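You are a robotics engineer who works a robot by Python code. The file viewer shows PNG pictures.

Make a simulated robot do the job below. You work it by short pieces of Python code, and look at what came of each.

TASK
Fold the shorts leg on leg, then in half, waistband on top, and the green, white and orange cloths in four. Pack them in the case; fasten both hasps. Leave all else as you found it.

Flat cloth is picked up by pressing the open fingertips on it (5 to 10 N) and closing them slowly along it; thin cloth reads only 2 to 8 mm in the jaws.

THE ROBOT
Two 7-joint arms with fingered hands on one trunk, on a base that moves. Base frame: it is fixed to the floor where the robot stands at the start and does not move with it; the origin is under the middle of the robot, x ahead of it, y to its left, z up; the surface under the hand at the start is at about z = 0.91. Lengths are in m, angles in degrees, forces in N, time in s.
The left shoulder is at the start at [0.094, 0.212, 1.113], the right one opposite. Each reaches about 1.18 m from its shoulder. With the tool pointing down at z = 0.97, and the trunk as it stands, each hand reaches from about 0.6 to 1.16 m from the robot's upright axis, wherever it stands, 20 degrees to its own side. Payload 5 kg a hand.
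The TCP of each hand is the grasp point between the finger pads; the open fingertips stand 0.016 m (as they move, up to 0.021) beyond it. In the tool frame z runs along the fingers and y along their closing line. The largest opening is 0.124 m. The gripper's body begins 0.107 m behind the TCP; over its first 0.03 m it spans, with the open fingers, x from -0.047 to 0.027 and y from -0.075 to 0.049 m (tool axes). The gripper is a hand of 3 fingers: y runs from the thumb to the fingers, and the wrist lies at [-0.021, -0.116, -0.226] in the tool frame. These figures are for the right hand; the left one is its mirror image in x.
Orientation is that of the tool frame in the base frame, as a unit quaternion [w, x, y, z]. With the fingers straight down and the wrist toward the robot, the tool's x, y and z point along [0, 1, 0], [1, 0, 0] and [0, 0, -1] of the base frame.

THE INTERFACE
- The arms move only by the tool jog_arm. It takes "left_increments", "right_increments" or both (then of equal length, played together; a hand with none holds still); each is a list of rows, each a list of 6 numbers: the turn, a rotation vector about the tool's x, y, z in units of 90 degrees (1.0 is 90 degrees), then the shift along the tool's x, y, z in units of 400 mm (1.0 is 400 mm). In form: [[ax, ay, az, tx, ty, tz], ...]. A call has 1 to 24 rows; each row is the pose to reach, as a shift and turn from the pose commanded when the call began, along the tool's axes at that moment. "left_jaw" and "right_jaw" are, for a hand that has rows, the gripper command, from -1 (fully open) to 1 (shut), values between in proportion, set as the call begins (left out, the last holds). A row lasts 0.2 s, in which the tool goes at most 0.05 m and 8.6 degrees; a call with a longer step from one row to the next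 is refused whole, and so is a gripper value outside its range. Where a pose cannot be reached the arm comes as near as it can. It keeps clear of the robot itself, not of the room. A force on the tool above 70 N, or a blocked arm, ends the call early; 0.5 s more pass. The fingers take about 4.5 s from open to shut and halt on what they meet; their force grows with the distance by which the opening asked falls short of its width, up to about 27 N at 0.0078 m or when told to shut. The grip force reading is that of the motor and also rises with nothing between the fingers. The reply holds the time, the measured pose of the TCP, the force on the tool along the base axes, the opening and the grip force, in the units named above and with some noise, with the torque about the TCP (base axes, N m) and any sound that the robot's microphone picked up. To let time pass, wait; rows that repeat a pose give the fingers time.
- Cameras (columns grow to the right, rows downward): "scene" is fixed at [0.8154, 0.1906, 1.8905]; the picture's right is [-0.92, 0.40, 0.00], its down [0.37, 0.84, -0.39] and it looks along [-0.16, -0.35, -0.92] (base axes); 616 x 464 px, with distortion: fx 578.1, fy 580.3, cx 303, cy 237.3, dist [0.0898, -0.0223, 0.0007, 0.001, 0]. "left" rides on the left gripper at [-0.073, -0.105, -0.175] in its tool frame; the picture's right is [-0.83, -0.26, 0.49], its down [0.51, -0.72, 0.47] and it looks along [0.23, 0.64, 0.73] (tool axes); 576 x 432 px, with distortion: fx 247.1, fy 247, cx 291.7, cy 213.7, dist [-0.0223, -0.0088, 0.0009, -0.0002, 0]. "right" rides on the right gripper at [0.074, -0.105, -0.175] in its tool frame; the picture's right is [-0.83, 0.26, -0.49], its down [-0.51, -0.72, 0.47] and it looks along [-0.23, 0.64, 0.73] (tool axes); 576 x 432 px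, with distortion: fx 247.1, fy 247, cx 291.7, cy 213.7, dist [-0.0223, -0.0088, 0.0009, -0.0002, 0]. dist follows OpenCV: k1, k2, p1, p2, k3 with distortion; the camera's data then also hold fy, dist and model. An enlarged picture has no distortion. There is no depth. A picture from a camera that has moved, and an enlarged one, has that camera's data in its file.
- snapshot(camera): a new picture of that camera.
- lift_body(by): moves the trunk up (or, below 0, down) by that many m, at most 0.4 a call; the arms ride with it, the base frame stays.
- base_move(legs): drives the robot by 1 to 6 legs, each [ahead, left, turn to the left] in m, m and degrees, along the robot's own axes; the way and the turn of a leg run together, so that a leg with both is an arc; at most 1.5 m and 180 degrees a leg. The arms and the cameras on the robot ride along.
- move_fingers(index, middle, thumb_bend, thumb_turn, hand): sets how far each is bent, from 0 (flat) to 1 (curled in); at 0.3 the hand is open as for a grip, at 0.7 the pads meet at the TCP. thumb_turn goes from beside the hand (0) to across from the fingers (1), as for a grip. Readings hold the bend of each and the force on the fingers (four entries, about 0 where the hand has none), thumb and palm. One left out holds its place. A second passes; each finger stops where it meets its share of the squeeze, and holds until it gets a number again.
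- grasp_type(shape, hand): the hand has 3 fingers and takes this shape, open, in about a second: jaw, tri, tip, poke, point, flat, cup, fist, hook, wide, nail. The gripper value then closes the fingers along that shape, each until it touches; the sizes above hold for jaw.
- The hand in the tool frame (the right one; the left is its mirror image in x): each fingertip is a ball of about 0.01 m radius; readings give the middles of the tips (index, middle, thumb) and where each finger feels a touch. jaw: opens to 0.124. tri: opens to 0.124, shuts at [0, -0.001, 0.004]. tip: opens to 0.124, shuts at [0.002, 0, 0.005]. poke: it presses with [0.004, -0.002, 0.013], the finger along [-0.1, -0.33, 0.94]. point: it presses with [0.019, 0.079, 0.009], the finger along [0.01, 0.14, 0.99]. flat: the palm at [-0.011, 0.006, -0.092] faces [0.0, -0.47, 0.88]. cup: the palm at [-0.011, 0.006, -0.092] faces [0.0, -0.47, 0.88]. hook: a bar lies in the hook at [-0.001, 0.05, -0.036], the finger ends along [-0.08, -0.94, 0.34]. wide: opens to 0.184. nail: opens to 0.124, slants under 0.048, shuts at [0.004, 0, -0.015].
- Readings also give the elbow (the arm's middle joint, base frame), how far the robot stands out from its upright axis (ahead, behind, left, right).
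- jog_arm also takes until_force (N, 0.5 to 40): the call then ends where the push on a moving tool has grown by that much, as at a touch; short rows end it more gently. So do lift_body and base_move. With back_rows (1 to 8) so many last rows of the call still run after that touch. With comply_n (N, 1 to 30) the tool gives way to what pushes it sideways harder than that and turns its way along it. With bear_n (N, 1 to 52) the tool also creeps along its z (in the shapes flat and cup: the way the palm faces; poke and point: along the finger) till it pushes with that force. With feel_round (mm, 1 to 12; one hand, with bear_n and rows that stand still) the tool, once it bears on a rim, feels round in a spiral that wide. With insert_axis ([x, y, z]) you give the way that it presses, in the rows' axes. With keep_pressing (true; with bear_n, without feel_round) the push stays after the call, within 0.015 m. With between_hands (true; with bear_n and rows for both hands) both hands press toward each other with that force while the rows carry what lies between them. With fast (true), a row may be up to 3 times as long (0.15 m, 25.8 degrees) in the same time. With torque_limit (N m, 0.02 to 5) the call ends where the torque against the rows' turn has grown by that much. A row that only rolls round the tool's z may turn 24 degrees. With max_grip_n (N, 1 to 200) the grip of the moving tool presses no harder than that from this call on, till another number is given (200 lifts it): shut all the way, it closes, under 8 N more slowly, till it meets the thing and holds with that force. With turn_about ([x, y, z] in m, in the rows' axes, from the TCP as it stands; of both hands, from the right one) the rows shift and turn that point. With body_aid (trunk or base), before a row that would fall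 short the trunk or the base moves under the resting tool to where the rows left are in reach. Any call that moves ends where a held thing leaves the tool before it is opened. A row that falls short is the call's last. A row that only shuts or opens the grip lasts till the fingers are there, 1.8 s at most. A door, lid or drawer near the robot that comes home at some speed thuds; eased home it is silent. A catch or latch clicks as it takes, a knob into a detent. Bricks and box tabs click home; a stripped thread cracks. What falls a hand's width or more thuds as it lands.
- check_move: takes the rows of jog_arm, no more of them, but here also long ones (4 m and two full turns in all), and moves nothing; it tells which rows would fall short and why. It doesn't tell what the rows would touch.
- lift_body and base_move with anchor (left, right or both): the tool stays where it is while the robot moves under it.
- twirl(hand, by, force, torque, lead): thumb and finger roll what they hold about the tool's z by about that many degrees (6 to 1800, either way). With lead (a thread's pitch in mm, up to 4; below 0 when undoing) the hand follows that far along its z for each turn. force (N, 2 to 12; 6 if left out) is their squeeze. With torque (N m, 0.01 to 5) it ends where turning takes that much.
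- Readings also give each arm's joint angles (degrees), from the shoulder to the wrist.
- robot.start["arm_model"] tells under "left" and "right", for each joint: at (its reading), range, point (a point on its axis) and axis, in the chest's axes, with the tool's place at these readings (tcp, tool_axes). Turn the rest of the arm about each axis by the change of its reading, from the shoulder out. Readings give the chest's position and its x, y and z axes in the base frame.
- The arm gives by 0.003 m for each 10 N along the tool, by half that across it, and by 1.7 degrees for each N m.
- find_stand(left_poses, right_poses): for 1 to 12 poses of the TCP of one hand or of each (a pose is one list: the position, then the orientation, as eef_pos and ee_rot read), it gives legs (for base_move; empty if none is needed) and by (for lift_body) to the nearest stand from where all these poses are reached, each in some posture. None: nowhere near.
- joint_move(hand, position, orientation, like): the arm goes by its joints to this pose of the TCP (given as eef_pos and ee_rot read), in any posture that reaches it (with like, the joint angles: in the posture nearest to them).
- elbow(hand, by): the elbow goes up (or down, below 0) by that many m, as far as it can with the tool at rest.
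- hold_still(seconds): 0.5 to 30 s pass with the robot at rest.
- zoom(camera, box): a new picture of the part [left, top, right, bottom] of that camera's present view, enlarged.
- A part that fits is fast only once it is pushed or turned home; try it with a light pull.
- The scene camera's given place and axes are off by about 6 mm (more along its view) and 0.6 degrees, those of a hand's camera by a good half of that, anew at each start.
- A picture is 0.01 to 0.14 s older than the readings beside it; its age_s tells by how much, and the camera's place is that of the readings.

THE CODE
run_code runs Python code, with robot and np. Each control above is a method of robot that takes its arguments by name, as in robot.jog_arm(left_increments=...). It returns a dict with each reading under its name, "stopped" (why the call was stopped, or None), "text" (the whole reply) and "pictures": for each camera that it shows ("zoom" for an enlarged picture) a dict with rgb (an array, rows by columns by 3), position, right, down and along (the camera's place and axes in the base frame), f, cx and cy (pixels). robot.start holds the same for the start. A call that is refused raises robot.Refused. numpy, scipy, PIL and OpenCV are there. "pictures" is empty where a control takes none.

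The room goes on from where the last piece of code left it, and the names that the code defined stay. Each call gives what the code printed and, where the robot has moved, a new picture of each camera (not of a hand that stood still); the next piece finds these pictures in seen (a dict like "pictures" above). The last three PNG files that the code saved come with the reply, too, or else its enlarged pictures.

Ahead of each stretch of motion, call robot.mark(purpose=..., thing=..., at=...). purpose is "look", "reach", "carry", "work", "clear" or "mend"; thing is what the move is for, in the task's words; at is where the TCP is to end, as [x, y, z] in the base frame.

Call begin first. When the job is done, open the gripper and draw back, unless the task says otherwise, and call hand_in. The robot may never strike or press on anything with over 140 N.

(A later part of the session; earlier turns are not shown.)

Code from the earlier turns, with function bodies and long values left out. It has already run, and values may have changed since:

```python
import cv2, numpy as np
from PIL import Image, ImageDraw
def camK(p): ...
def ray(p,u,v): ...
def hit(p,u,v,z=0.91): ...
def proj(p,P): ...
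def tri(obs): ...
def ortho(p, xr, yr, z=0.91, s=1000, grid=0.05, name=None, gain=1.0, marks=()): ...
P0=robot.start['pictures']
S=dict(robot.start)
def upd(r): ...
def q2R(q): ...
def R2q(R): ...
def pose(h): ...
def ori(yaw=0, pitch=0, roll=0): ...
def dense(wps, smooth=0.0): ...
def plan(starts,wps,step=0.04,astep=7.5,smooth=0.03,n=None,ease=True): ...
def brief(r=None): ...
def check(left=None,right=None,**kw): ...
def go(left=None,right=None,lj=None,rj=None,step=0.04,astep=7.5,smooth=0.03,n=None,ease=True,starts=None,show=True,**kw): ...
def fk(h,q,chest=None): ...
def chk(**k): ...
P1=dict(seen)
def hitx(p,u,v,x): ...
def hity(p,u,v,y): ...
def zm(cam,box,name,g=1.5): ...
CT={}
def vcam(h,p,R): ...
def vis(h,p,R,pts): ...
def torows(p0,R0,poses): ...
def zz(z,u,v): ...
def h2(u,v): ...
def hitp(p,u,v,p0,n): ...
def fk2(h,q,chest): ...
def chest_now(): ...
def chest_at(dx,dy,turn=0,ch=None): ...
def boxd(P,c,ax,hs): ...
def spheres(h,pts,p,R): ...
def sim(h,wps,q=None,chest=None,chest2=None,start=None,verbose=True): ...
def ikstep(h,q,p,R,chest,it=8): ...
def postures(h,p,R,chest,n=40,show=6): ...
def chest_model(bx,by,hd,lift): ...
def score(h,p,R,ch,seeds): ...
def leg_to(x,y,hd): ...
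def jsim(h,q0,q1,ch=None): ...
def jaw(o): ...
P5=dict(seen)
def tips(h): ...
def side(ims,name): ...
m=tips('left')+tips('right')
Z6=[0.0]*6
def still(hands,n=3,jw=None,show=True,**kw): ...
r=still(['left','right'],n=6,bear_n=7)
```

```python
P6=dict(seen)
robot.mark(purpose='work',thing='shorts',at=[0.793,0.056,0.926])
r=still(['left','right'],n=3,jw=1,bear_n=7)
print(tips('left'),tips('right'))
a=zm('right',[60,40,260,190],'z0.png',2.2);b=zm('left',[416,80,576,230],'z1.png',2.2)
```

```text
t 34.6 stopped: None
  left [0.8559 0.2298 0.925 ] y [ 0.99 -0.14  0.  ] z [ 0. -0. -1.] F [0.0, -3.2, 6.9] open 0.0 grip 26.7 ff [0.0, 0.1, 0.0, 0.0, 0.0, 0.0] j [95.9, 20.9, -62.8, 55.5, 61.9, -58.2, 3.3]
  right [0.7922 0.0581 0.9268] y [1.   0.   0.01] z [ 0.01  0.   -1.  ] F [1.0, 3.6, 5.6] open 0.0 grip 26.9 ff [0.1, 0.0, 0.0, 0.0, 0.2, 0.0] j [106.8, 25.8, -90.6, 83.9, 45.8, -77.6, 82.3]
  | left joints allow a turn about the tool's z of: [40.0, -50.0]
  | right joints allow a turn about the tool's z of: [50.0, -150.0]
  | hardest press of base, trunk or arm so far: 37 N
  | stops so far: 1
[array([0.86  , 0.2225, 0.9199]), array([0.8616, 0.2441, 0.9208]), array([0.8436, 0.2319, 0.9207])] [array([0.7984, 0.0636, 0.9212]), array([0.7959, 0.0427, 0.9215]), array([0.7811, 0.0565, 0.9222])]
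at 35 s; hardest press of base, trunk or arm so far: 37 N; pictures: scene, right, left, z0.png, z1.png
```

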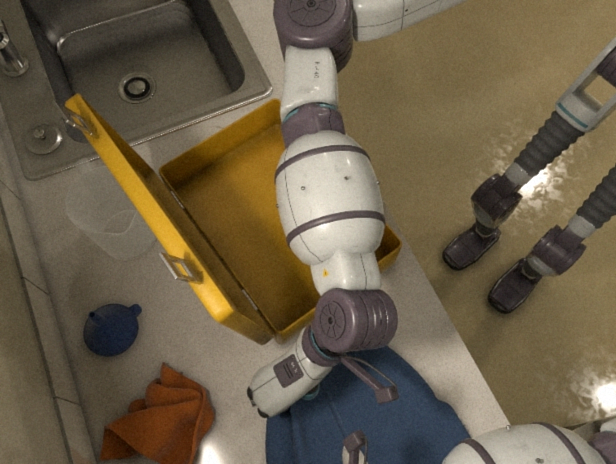

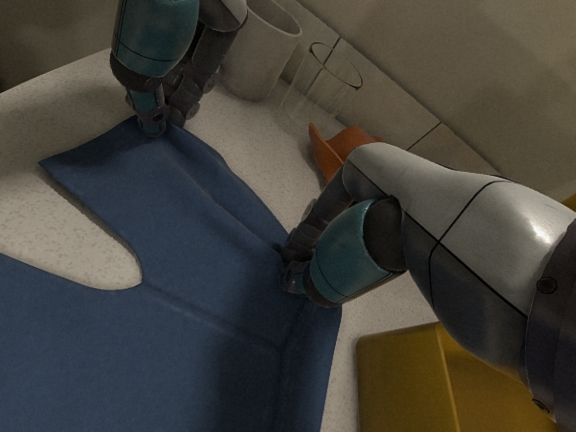

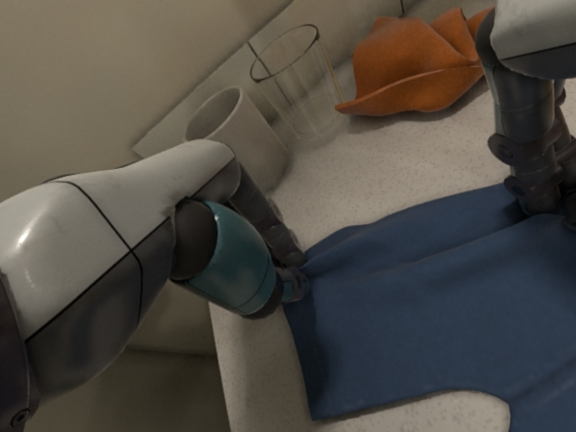

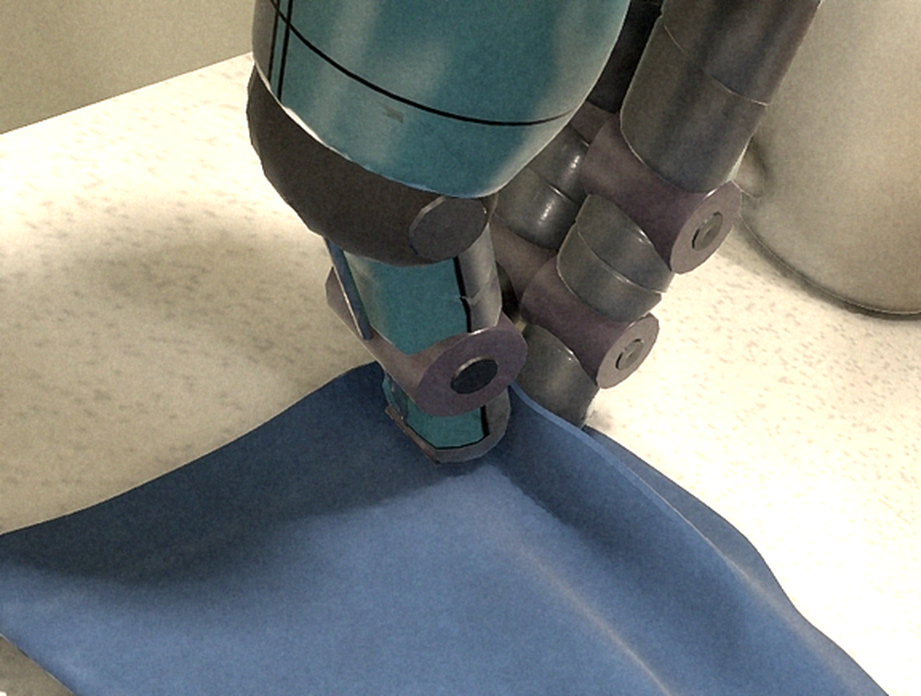

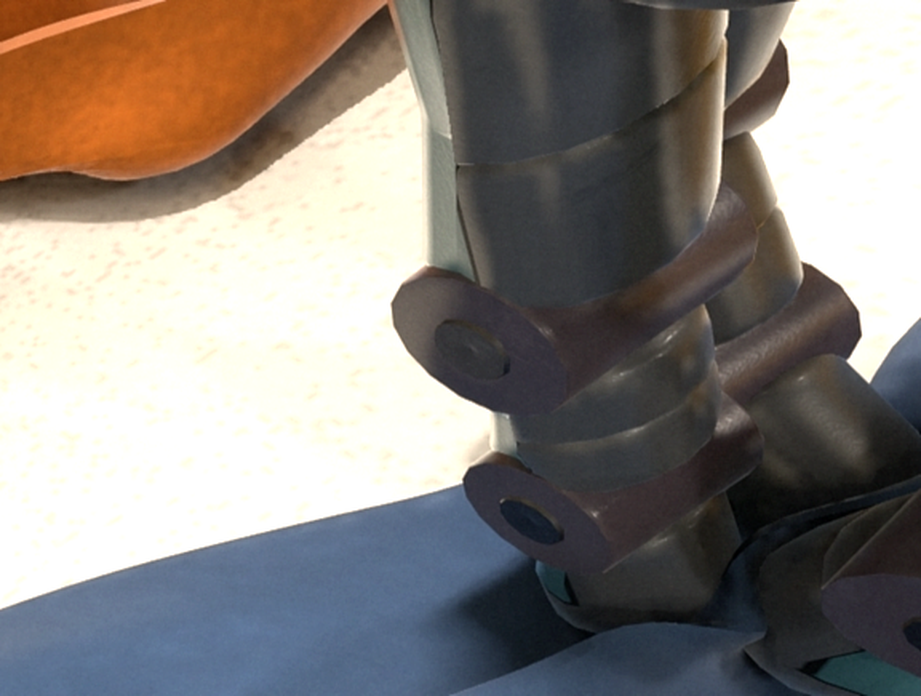

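```python
robot.mark(purpose='work',thing='shorts',at=[0.70,0.062,0.99])
r=go(left=[([0.845,0.228,0.955],ori(-8)),([0.79,0.228,1.01],ori(-6)),([0.70,0.232,1.03],ori(-4,5))],
     right=[([0.786,0.060,0.945],ori(0)),([0.755,0.061,0.975],ori(0)),([0.70,0.062,0.988],ori(0,5))],step=0.02)
P7=None
```

```text
t 37.4 stopped: None
  left [0.7015 0.2337 1.0252] y [ 0.99 -0.07  0.08] z [ 0.08 -0.   -1.  ] F [0.0, -0.2, -0.2] open 0.0 grip 26.9 ff [0.0, 0.1, 0.0, 0.1, 0.0, 0.0] j [92.3, 41.8, -59.2, 95.8, 56.2, -68.0, 25.7]
  right [0.7011 0.0604 0.9828] y [1.   0.   0.07] z [ 0.07 -0.   -1.  ] F [0.6, 0.3, 0.1] open 0.0 grip 26.9 ff [0.0, 0.1, 0.0, 0.0, 0.0, 0.0] j [109.9, 28.1, -90.4, 101.0, 43.4, -89.3, 92.0]
  | left joints allow a turn about the tool's z of: [180.0, -70.0]
  | right joints allow a turn about the tool's z of: [30.0, -240.0]
  | hardest press of base, trunk or arm so far: 37 N
  | stops so far: 1
at 37 s; hardest press of base, trunk or arm so far: 37 N; pictures: scene, right, left
```

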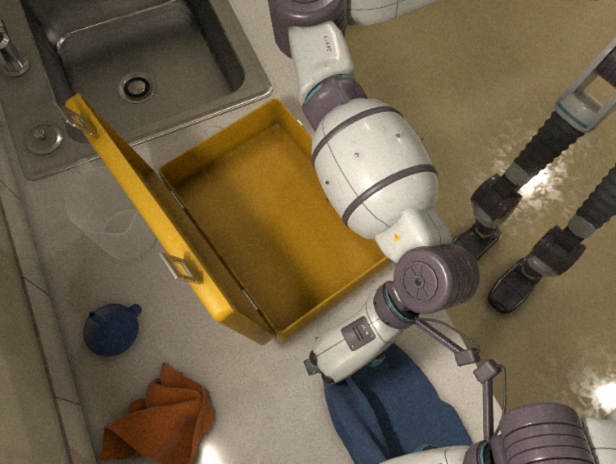

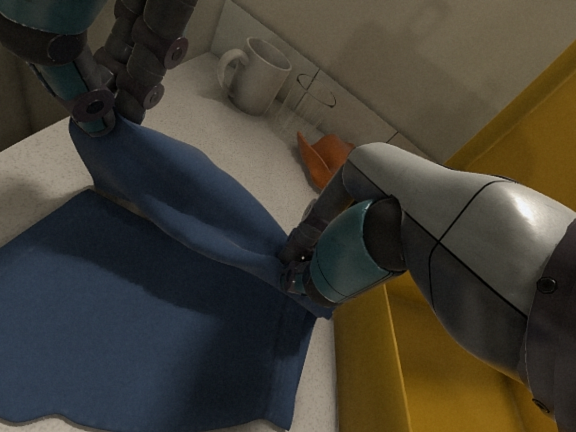

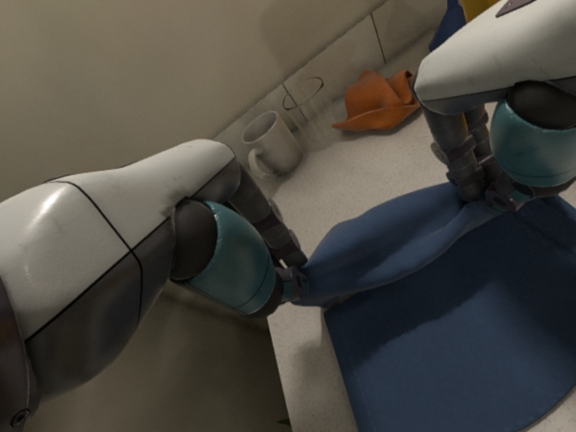

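```python
P7=dict(seen)
m=[pose('left')[0],pose('right')[0]]
side([ortho(P7[c],(0.47,0.85),(-0.06,0.36),z=0.913,s=1150,gain=1.9,marks=m) for c in ('left','right','scene')],'o1.png')
a=zm('right',[40,80,360,320],'z0.png',2.2)
for pit in (25,40):
    sim('left',[([0.60,0.24,0.98],ori(-2,pit*.7)),([0.585,0.243,0.94],ori(0,pit))])
    sim('right',[([0.655,0.062,0.96],ori(0,pit*.7)),([0.635,0.065,0.94],ori(0,pit))])
```

```text
left [0.6  0.24 0.98] q [ 78.  57. -56. 117.  40. -54.  41.] elbow [0.04 0.49 1.1 ] err 0.000
    left [0.585 0.243 0.94 ] q [ 68.  59. -54. 120.  24. -47.  50.] elbow [0.   0.48 1.07] err 0.000
   clear {'shelf': (0.026, 'elbow'), 'counter': (0.049, 'thumb')}
    right [0.655 0.062 0.96 ] q [108.  27. -97. 111.  27. -96. 103.] elbow [ 0.54 -0.39  1.2 ] err 0.000
    right [0.635 0.065 0.94 ] q [ 107.   25. -102.  113.   18. -101.  109.] elbow [ 0.54 -0.38  1.19] err 0.000
   clear {'counter': (0.049, 'thumb'), 'case': (0.058, 'fore1'), 'lid': (0.077, 'fing')}
    left [0.6  0.24 0.98] q [ 70.  58. -53. 120.  26. -45.  48.] elbow [0.01 0.49 1.08] err 0.000
    left [0.585 0.243 0.94 ] q [ 52.  57. -44. 121.  -1. -35.  62.] elbow [-0.04  0.46  1.02] err 0.000
   clear {'shelf': (0.034, 'elbow'), 'lowunit': (0.075, 'fore1'), 'counter': (0.03, 'thumb')}
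    right [0.655 0.062 0.96 ] q [ 108.   26. -102.  113.   16. -101.  107.] elbow [ 0.54 -0.38  1.2 ] err 0.000
    right [0.635 0.065 0.94 ] q [ 106.   22. -109.  114.    2. -108.  112.] elbow [ 0.54 -0.36  1.17] err 0.000
   clear {'counter': (0.03, 'thumb'), 'case': (0.026, 'fore1'), 'lid': (0.076, 'fing')}
at 37 s; hardest press of base, trunk or arm so far: 37 N; pictures: o1.png, z0.png
```

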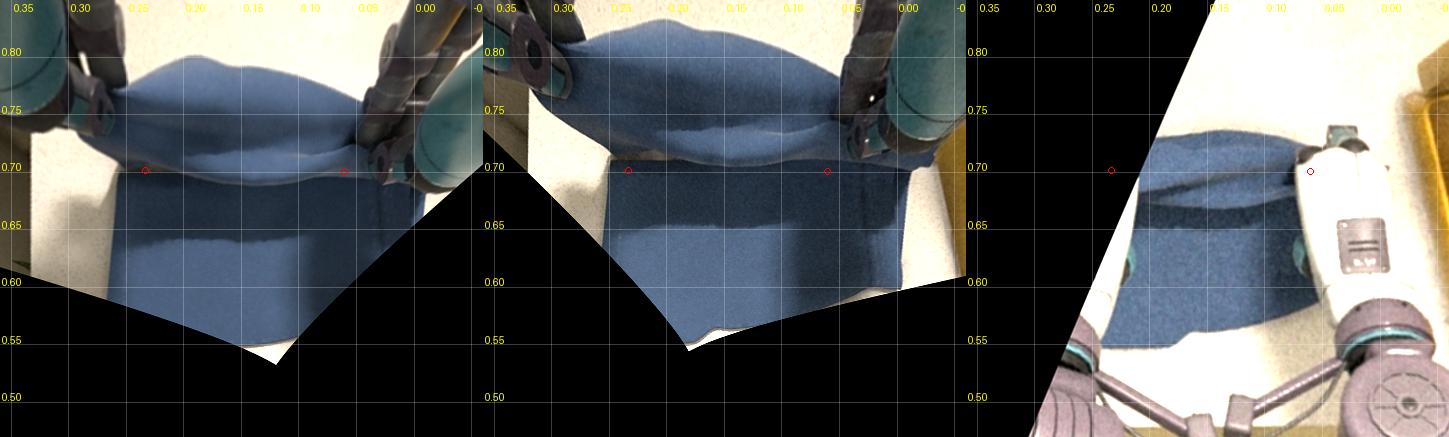

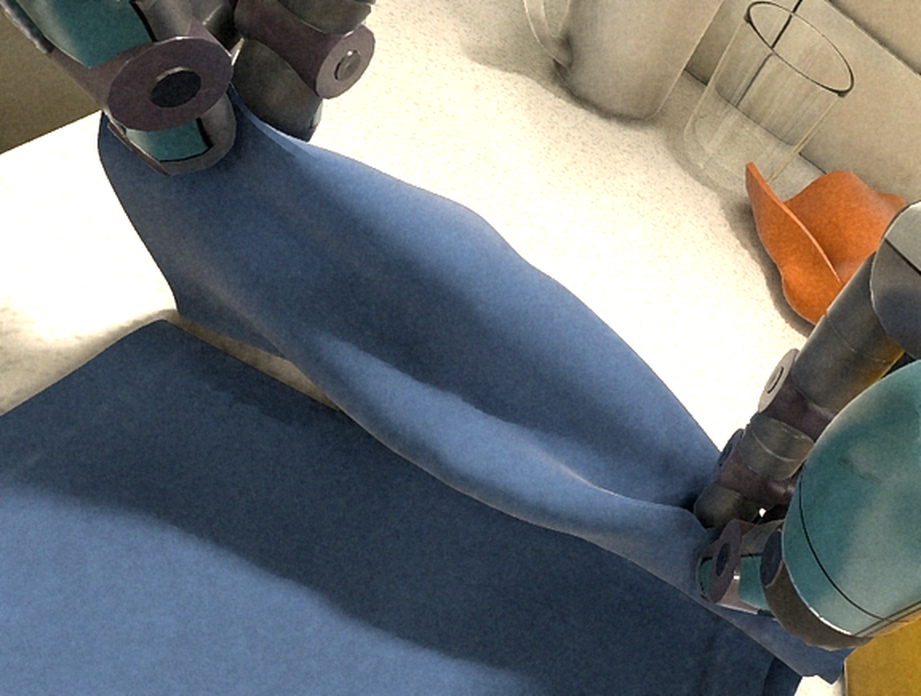

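```python
robot.mark(purpose='work',thing='shorts',at=[0.632,0.064,0.948])
r=go(left=[([0.635,0.238,1.0],ori(0,17)),([0.592,0.242,0.955],ori(2,27))],
     right=[([0.66,0.063,0.975],ori(0,17)),([0.632,0.066,0.95],ori(2,27))],step=0.02,astep=5)
print(S['left_elbow'],S['right_elbow'])
def views(xr=(0.45,0.85),yr=(-0.06,0.36),cams=('left','right','scene'),name='o1.png',z=0.913,s=1150,gain=1.9,marks=None):
    Pn={c:robot.snapshot(camera=c)['pictures'][c] for c in cams}
    m=[pose('left')[0],pose('right')[0]] if marks is None else marks
    side([ortho(Pn[c],xr,yr,z=z,s=s,gain=gain if c!='scene' else 1.3,marks=m) for c in cams],name);return Pn
P8=views()
```

```text
t 39.4 stopped: None
  left [0.5913 0.2414 0.9559] y [0.89 0.03 0.46] z [ 0.45  0.02 -0.89] F [0.0, -0.3, 0.5] open 0.0 grip 27.2 ff [0.0, 0.0, 0.1, 0.0, 0.1, 0.0] j [68.1, 57.9, -53.6, 120.5, 20.4, -48.6, 53.5]
  right [0.6321 0.0667 0.951 ] y [0.89 0.03 0.46] z [ 0.46  0.01 -0.89] F [0.0, 0.5, -0.2] open 0.0 grip 26.9 ff [0.0, 0.1, 0.0, 0.0, 0.0, 0.0] j [107.8, 25.1, -102.5, 114.8, 16.0, -101.1, 108.1]
  | left joints allow a turn about the tool's z of: [40.0, -40.0]
  | right joints allow a turn about the tool's z of: [60.0, -100.0]
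  | hardest press of base, trunk or arm so far: 37 N
  | stops so far: 1
[0.0058, 0.4832, 1.068] [0.54, -0.3779, 1.1911]
at 39 s; hardest press of base, trunk or arm so far: 37 N; pictures: scene, right, left, o1.png
```

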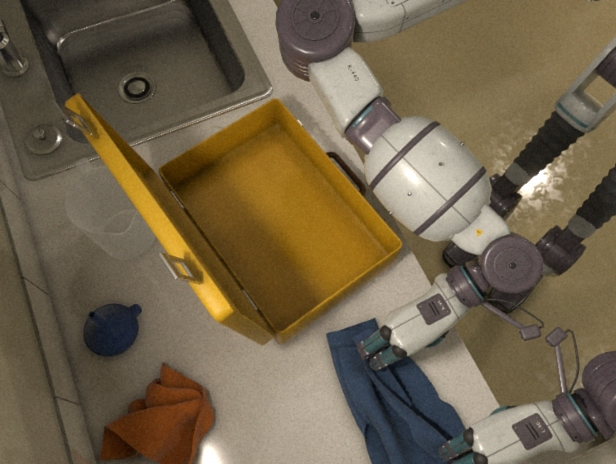

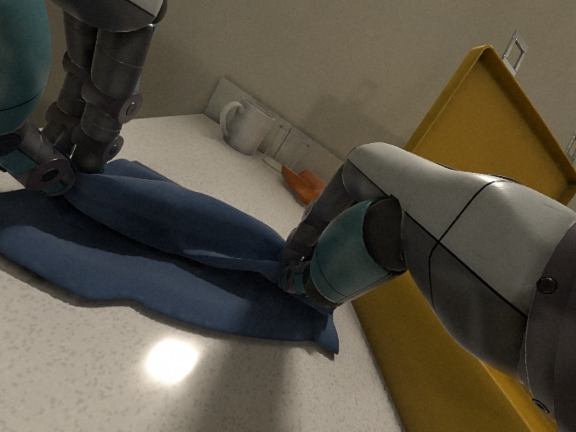

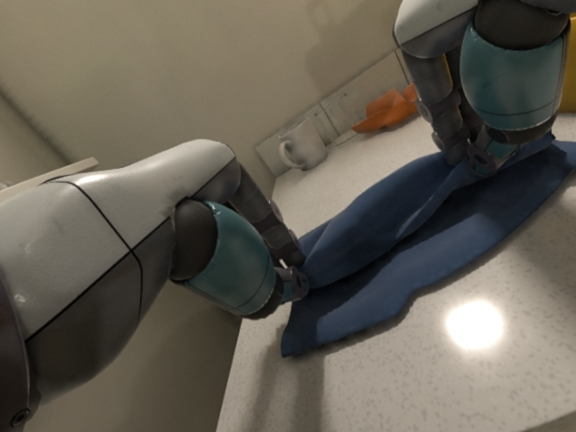

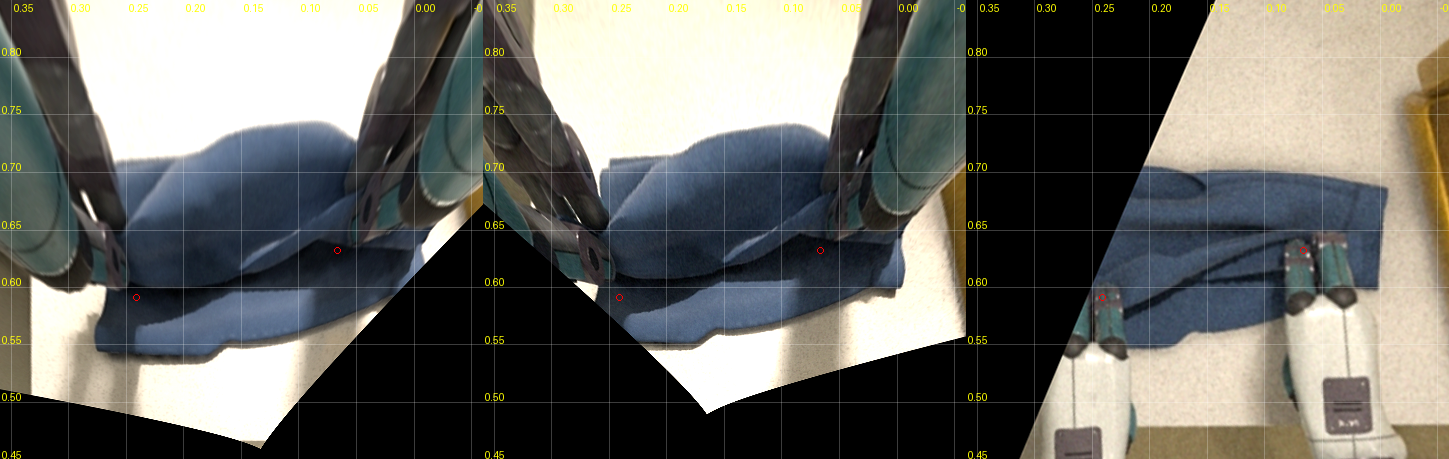

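```python
r=go(left=[([0.596,0.242,0.942],ori(2,27))],right=[([0.637,0.066,0.942],ori(2,27))],step=0.01,show=False)
robot.mark(purpose='clear',thing='shorts',at=[0.63,0.066,0.96])
r=go(left=[([0.594,0.242,0.955],ori(2,27))],right=[([0.635,0.066,0.955],ori(2,27))],n=8,ease=False,lj=jaw(0.06),rj=jaw(0.06))
P9=views()
```

```text
t 42.4 stopped: None
  left [0.5943 0.2417 0.955 ] y [0.89 0.03 0.45] z [ 0.45  0.02 -0.89] F [0.1, -0.1, 0.5] open 0.0603 grip 0.0 ff [0.0, 0.1, 0.0, 0.0, 0.0, 0.1] j [68.5, 57.7, -54.1, 120.0, 20.5, -48.4, 53.5]
  right [0.6353 0.0667 0.9555] y [0.89 0.03 0.45] z [ 0.45  0.02 -0.89] F [0.1, 0.1, 0.3] open 0.0591 grip 0.0 ff [0.0, 0.0, 0.0, 0.0, 0.0, 0.0] j [107.5, 25.7, -101.5, 114.8, 16.2, -100.2, 107.3]
  | left joints allow a turn about the tool's z of: [40.0, -40.0]
  | right joints allow a turn about the tool's z of: [60.0, -100.0]
  | hardest press of base, trunk or arm so far: 37 N
  | stops so far: 1
at 42 s; hardest press of base, trunk or arm so far: 37 N; pictures: scene, right, left, o1.png
```

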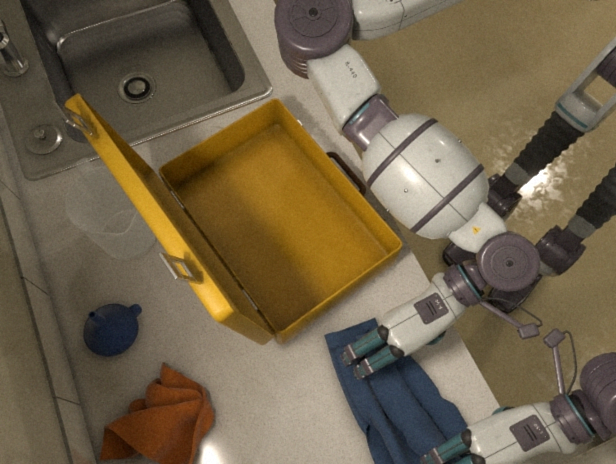

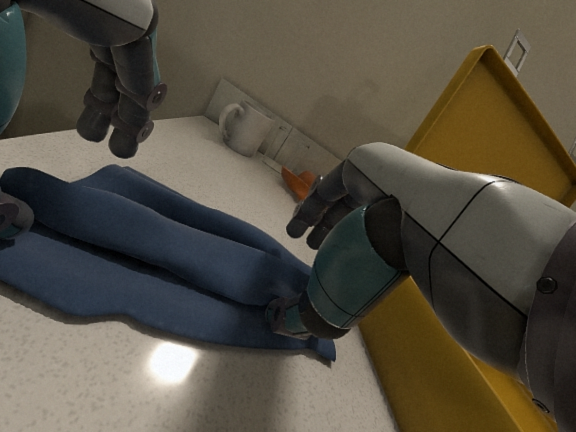

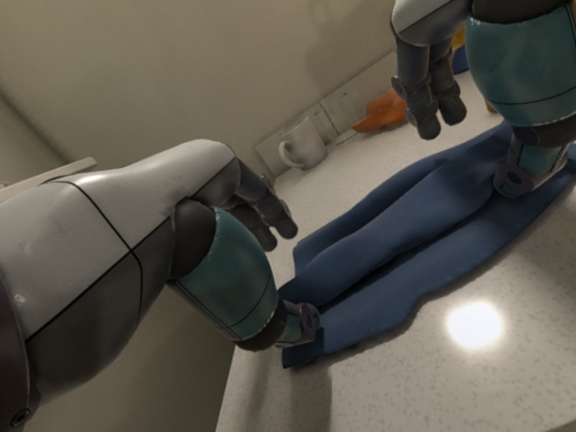

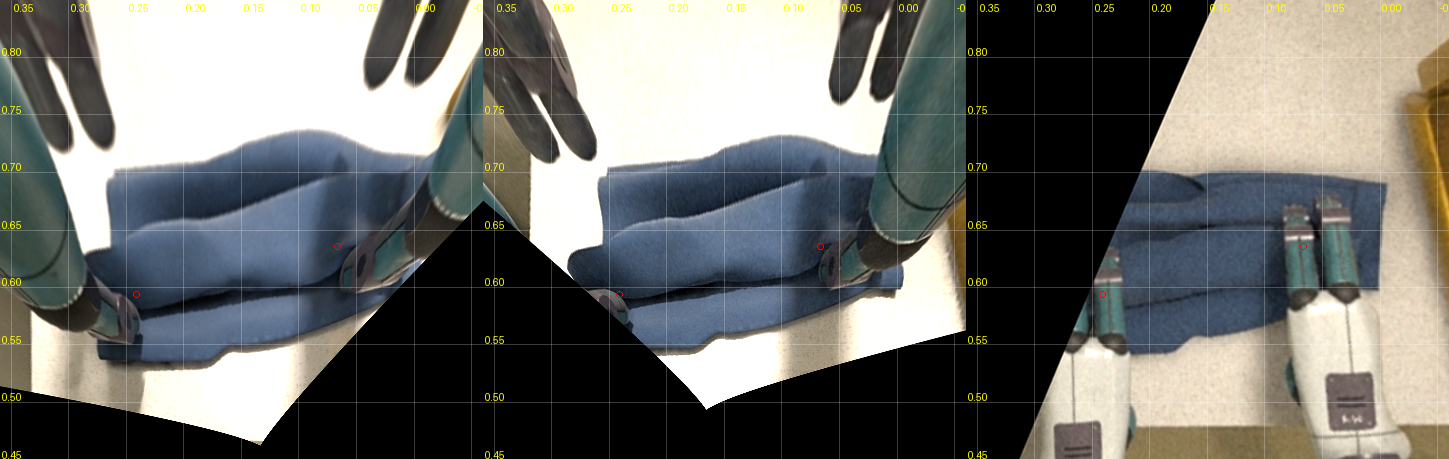

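```python
a=zm('right',[0,130,200,330],'z0.png',2.2);b=zm('left',[260,110,576,380],'z1.png',2.2);c=zm('scene',[310,300,490,464],'z2.png',1.9)
```

```text
at 42 s; hardest press of base, trunk or arm so far: 37 N; pictures: z0.png, z1.png, z2.png
```

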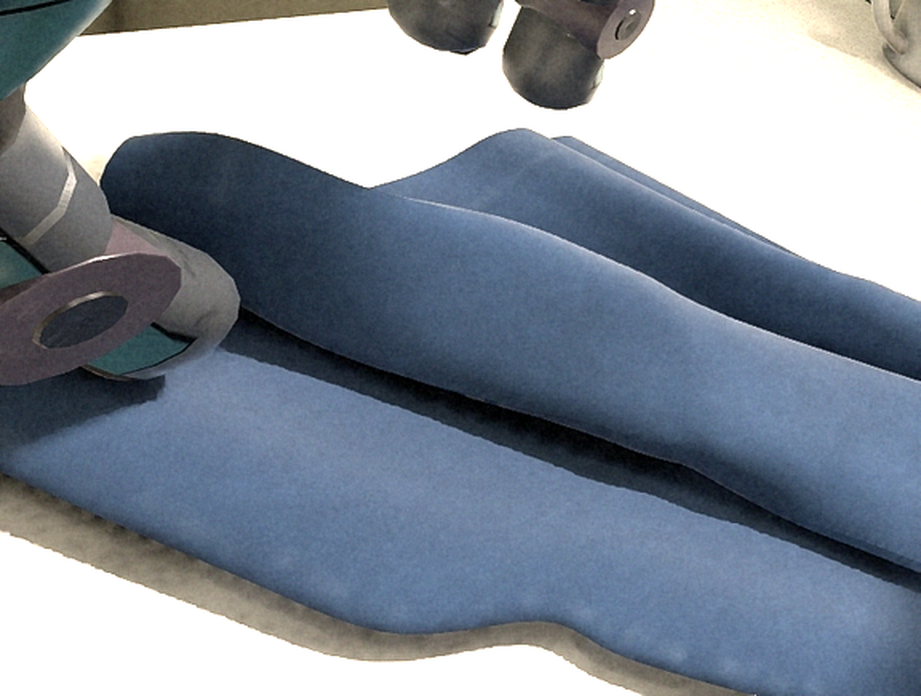

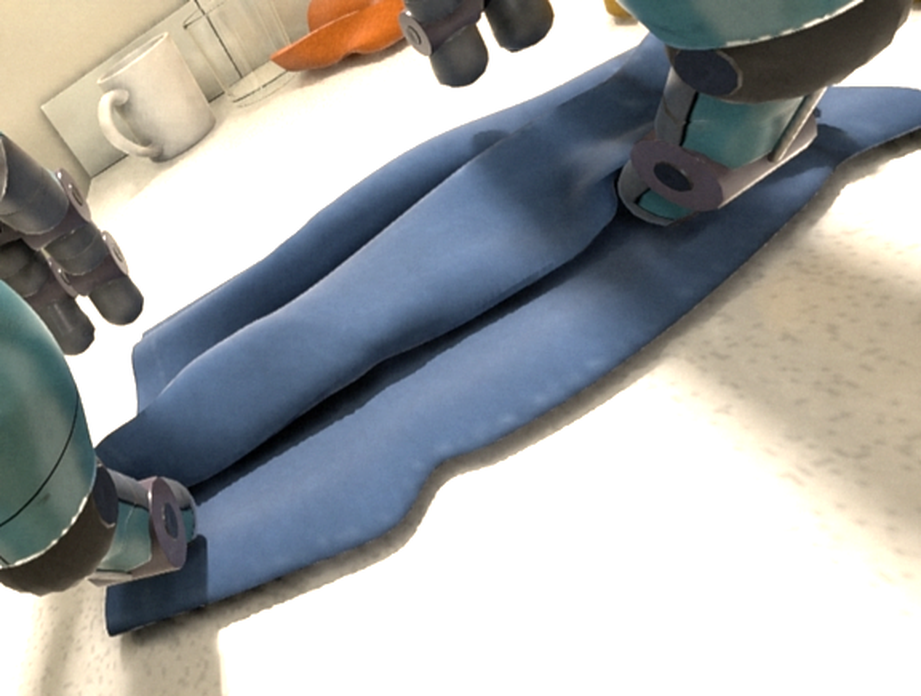

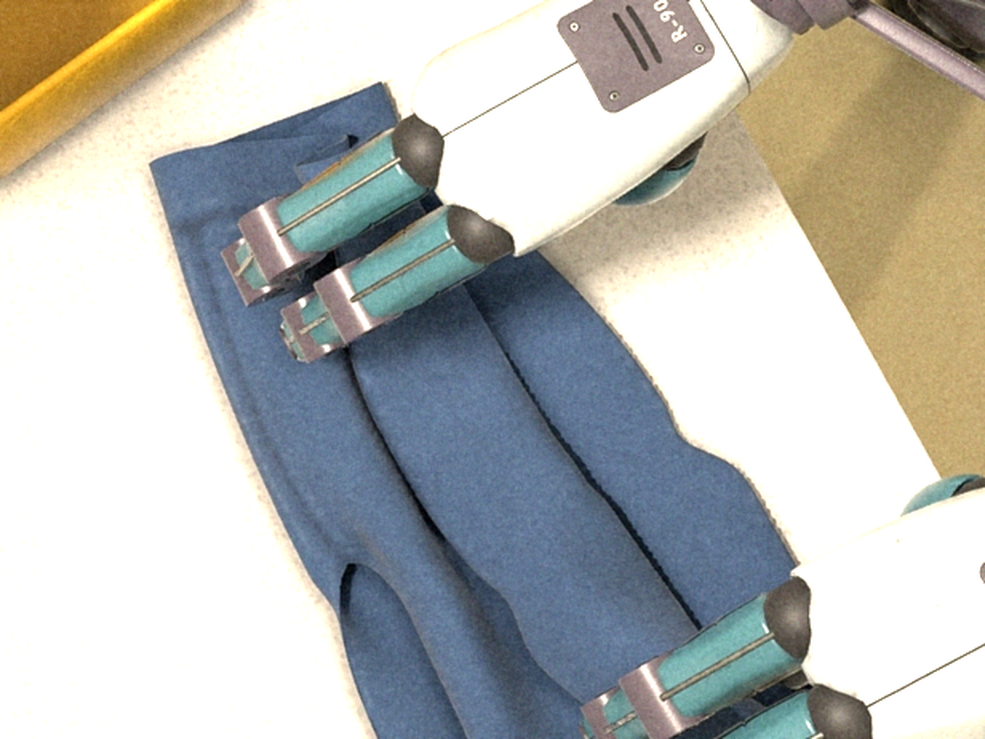

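```python
print('flap notch',tri([zz(c,505,600),zz(b,285,312),zz(a,690,300)]))
print('flap notch2',tri([zz(c,545,668),zz(b,215,345),zz(a,530,228)]))
print('bottom notch',tri([zz(c,682,438),zz(b,438,462),zz(a,545,620)]))
print('bottom notch2',tri([zz(c,735,465),zz(b,400,525),zz(a,410,633)]))
for uv in [(297,168),(350,350),(385,440),(435,530),(580,700),(490,325),(600,495),(695,625),(150,162),(385,82),(345,565)]:
    print(uv,hit(*zz(c,*uv),0.93))
print(tips('left'),tips('right'))
```

```text
flap notch (array([0.6428, 0.1832, 0.9227]), [0.0032739898985086314, 0.002605349690655619, 0.0030975622260894734])
flap notch2 (array([0.6386, 0.2153, 0.925 ]), [0.0039179741029614, 0.0007495951628514719, 0.004481919203773565])
bottom notch (array([0.5569, 0.16  , 0.9103]), [0.0028668121193842814, 0.003492452929570079, 0.004688334065813484])
bottom notch2 (array([0.5446, 0.1762, 0.9096]), [0.002922682504611402, 0.004675403121356392, 0.006710192573940566])
(297, 168) [0.6434 0.0219 0.93  ]
(350, 350) [0.6547 0.0888 0.93  ]
(385, 440) [0.6572 0.1218 0.93  ]
(435, 530) [0.6549 0.1561 0.93  ]
(580, 700) [0.635  0.2255 0.93  ]
(490, 325) [0.6049 0.101  0.93  ]
(600, 495) [0.5968 0.1688 0.93  ]
(695, 625) [0.5874 0.22   0.93  ]
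(150, 162) [ 0.6918 -0.0018  0.93  ]
(385, 82) [0.5994 0.0059 0.93  ]
(345, 565) [0.6887 0.1539 0.93  ]
[array([0.6325, 0.2349, 0.9689]), array([0.6309, 0.2588, 0.9677]), array([0.5589, 0.2405, 0.933 ])] [array([0.6718, 0.0773, 0.9687]), array([0.6739, 0.0517, 0.9685]), array([0.6003, 0.0656, 0.9339])]
at 42 s; hardest press of base, trunk or arm so far: 37 N; pictures: none, as the robot has not moved
```

```python
def at_tip(tip,R,t): return (np.array(tip,float)-R@np.array(t,float),R)
tL=np.mean(S['left_fingertips'][:2],0);tR=np.mean(S['right_fingertips'][:2],0);print(tL,tR)
Rm=ori(0,-18)
wl=[at_tip([0.645,0.225,0.985],ori(0,5),tL),at_tip([0.66,0.21,0.96],Rm,tL),at_tip([0.657,0.21,0.931],Rm,tL)]
wr=[at_tip([0.678,0.075,0.985],ori(0,5),tR),at_tip([0.677,0.085,0.96],Rm,tR),at_tip([0.671,0.085,0.932],Rm,tR)]
sim('left',wl);sim('right',wr)
robot.mark(purpose='mend',thing='shorts',at=[float(v) for v in wr[-1][0]])
r=go(left=wl,right=wr,step=0.025,astep=7,smooth=0.012)
r=go(left=[at_tip([0.605,0.21,0.931],Rm,tL)],right=[at_tip([0.62,0.085,0.931],Rm,tR)],step=0.012)
```

```text
[0.0038 0.0395 0.0052] [-0.0034  0.0393  0.0053]
    left [0.605 0.221 0.987] q [ 85.  51. -59. 112.  50. -69.  39.] elbow [0.1  0.47 1.11] err 0.000
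    left [0.624 0.206 0.977] q [ 95.  39. -64.  95.  65. -87.  31.] elbow [0.2  0.43 1.14] err 0.000
    left [0.621 0.206 0.948] q [ 93.  40. -65.  95.  63. -85.  31.] elbow [0.19 0.43 1.12] err 0.000
   clear {'shelf': (0.033, 'elbow'), 'counter': (0.074, 'fing')}
    right [0.638 0.078 0.987] q [109.  26. -90. 107.  42. -96.  98.] elbow [ 0.54 -0.38  1.21] err 0.000
    right [0.641 0.088 0.977] q [108.  24. -84.  94.  64. -92.  86.] elbow [ 0.54 -0.37  1.2 ] err 0.000
    right [0.635 0.088 0.949] q [106.  24. -85.  94.  63. -91.  87.] elbow [ 0.54 -0.37  1.19] err 0.000
   clear {'counter': (0.076, 'fing'), 'case': (0.082, 'fore1')}
t 44.6 stopped: None
  left [0.6208 0.2061 0.9478] y [ 0.96 -0.   -0.29] z [-0.29  0.   -0.96] F [-1.7, 0.0, -2.9] open 0.0603 grip 0.1 ff [0.0, 0.0, 0.0, 0.1, 0.0, 0.0] j [91.9, 39.8, -64.2, 95.9, 62.3, -84.5, 31.5]
  right [0.6341 0.0885 0.9501] y [ 0.94 -0.   -0.33] z [-0.33  0.01 -0.94] F [1.6, -0.7, 2.5] open 0.0591 grip 0.0 ff [0.0, 0.0, 0.0, 0.0, 0.0, 0.0] j [105.7, 24.5, -84.1, 93.9, 63.4, -91.1, 86.6]
  | left joints allow a turn about the tool's z of: [130.0, 0.0]
  | right joints allow a turn about the tool's z of: [0.0, -190.0]
  | hardest press of base, trunk or arm so far: 37 N
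  | stops so far: 1
t 46.3 stopped: None
  left [0.5695 0.2061 0.9465] y [ 0.95  0.   -0.3 ] z [-0.3   0.01 -0.95] F [-2.2, -1.0, -7.1] open 0.0603 grip 0.1 ff [0.0, 0.1, 0.0, 0.0, 0.0, 0.1] j [89.6, 44.7, -63.3, 104.5, 62.3, -85.9, 34.8]
  right [0.5852 0.0885 0.949 ] y [ 0.95  0.   -0.32] z [-0.32  0.01 -0.95] F [2.9, 0.2, 6.3] open 0.0591 grip 0.0 ff [0.1, 0.1, 0.0, 0.0, 0.0, 0.0] j [104.6, 24.9, -83.9, 101.0, 62.1, -94.0, 92.3]
  | left joints allow a turn about the tool's z of: [180.0, 0.0]
  | right joints allow a turn about the tool's z of: [0.0, -240.0]
  | hardest press of base, trunk or arm so far: 37 N
  | stops so far: 1
at 46 s; hardest press of base, trunk or arm so far: 37 N; pictures: scene, right, left
```

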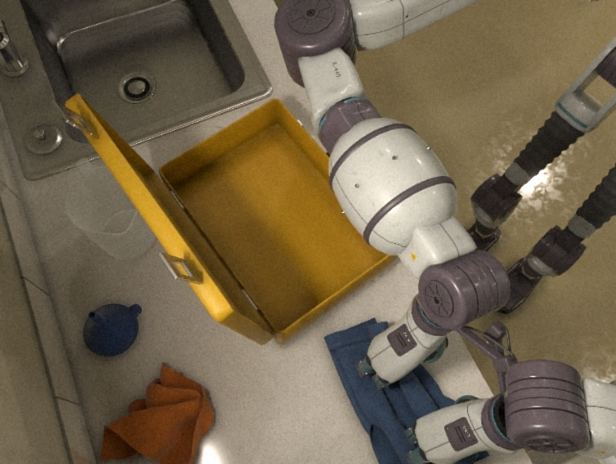

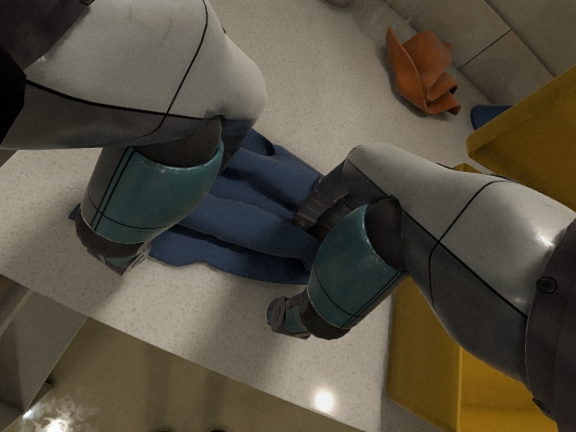

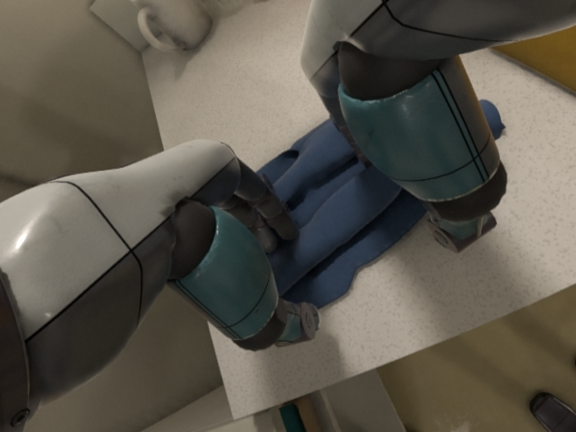

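```python
c=zm('scene',[420,290,560,400],'z0.png',1.7)
d=zm('scene',[310,300,490,464],'z1.png',1.9)
for h in ('left','right'):
    p,R=pose(h);print(h,p+R@CT[h][0],S[h+'_torque'])
```

```text
left [0.5215 0.1298 1.1453] [0.52, -0.75, -0.08]
right [0.5396 0.1613 1.1472] [0.43, 0.92, -0.2]
at 46 s; hardest press of base, trunk or arm so far: 37 N; pictures: z0.png, z1.png
```

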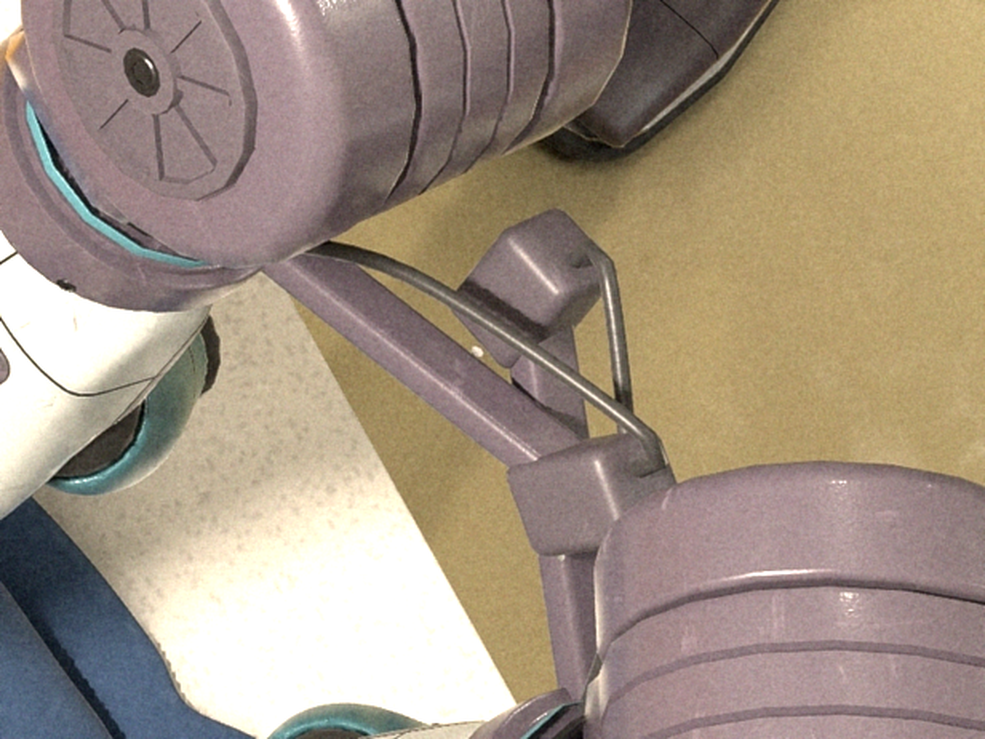

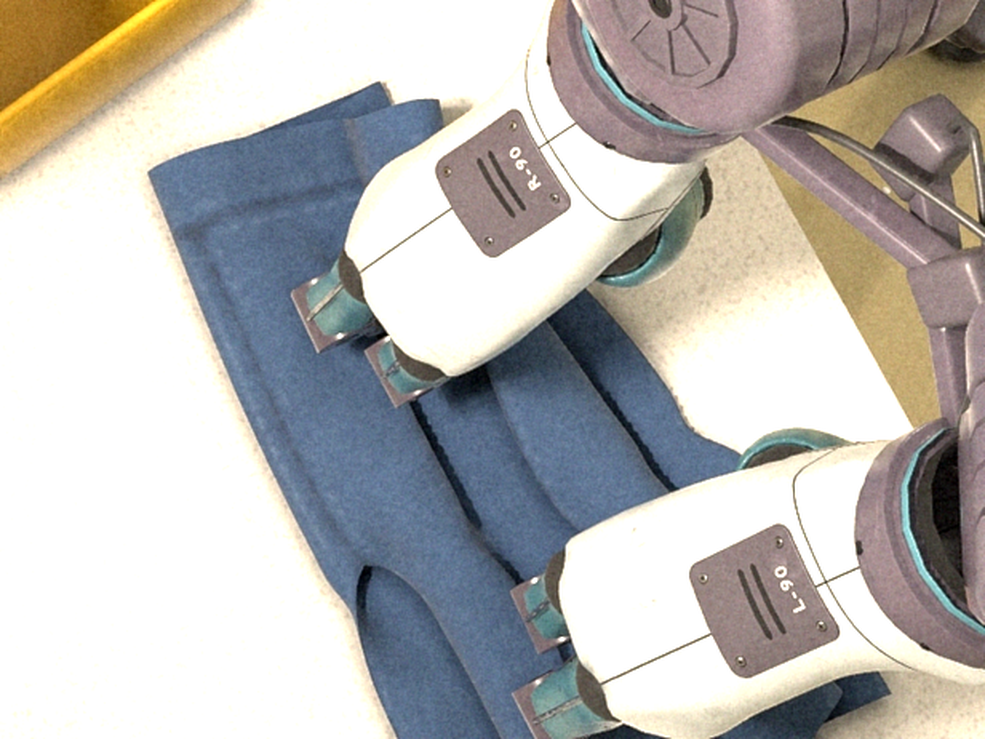

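```python
def camgap(pl,pr):
    def seg(h,p,R):
        sg=1 if h=='right' else -1
        a=np.array([sg*.0,-.085,-.18]);b=np.array([sg*.08,-.113,-.183])
        L=[(a+(b-a)*s,.009) for s in np.linspace(0,.8,6)]+[(b,.024),(np.array([-sg*.021,-.116,-.226]),.058),(np.array([-sg*.021,-.07,-.17]),.04),(np.array([-sg*.01,-.02,-.12]),.042),(np.array([0,.025,-.08]),.03),(np.array([0,-.045,-.07]),.025),(np.array([0,0,0.]),.025)]
        return np.array([p+R@t for t,_ in L]),np.array([x for _,x in L])
    A,ra=seg('left',*pl);B,rb=seg('right',*pr)
    return float((np.linalg.norm(A[:,None]-B[None],axis=2)-ra[:,None]-rb[None]).min())
def gaps(left,right,**kw):
    st={h:pose(h) for h in ('left','right')};wps={h:w for h,w in (('left',left),('right',right)) if w};pl=plan(st,wps,**kw)
    n=len(next(iter(pl.values())))
    g=[round(camgap(pl['left'][i] if left else st['left'],pl['right'][i] if right else st['right']),3) for i in range(n)]
    print('hand gap',g);return min(g)
print(camgap(pose('left'),pose('right')))
wl=[at_tip([0.575,0.212,0.930],Rm,tL),at_tip([0.56,0.222,0.930],ori(-20,-18),tL)]
wr=[at_tip([0.618,0.084,0.932],ori(3,-18),tR),at_tip([0.60,0.082,0.931],ori(18,-18),tR)]
g=gaps(wl,wr,step=0.01,astep=4,smooth=0.006)
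sim('left',wl);sim('right',wr);
```

```text
-0.021005152298080032
hand gap [-0.021, -0.018, -0.014, -0.01, -0.012, -0.011, -0.005, 0.004, 0.009]
    left [0.539 0.208 0.947] q [ 89.  48. -63. 109.  64. -86.  36.] elbow [0.13 0.46 1.12] err 0.000
    left [0.525 0.231 0.947] q [ 89.  51. -64. 107.  72. -81.  13.] elbow [0.11 0.48 1.13] err 0.000
   clear {'shelf': (0.03, 'elbow'), 'counter': (0.073, 'fing')}
    right [0.582 0.086 0.949] q [105.  25. -85. 102.  62. -93.  90.] elbow [ 0.54 -0.38  1.18] err 0.000
    right [0.565 0.074 0.948] q [106.  28. -86. 105.  63. -88.  77.] elbow [ 0.54 -0.4   1.19] err 0.000
   clear {'counter': (0.075, 'fing'), 'case': (0.099, 'fing')}
at 46 s; hardest press of base, trunk or arm so far: 37 N; pictures: none, as the robot has not moved
```

```python
robot.mark(purpose='mend',thing='shorts',at=[0.565,0.074,0.948])
r=go(left=wl,right=wr,step=0.01,astep=4,smooth=0.006)
d=zm('scene',[310,300,490,464],'z1.png',1.9)
```

```text
t 48.6 stopped: None
  left [0.5249 0.2309 0.9508] y [ 0.89 -0.33 -0.33] z [-0.31  0.09 -0.94] F [0.1, 0.1, 0.0] open 0.0603 grip 0.0 ff [0.0, 0.0, 0.0, 0.0, 0.0, 0.0] j [89.0, 50.1, -62.4, 106.3, 72.9, -83.0, 12.8]
  right [0.565  0.0735 0.9449] y [ 0.91  0.29 -0.29] z [-0.27 -0.11 -0.96] F [0.7, 0.1, -0.7] open 0.0591 grip 0.0 ff [0.1, 0.0, 0.1, 0.0, 0.0, 0.0] j [105.9, 27.6, -86.6, 106.0, 61.5, -88.3, 77.7]
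  | left joints allow a turn about the tool's z of: [170.0, -40.0]
  | right joints allow a turn about the tool's z of: [70.0, -220.0]
  | hardest press of base, trunk or arm so far: 37 N
  | stops so far: 1
at 49 s; hardest press of base, trunk or arm so far: 37 N; pictures: scene, right, left, z1.png
```

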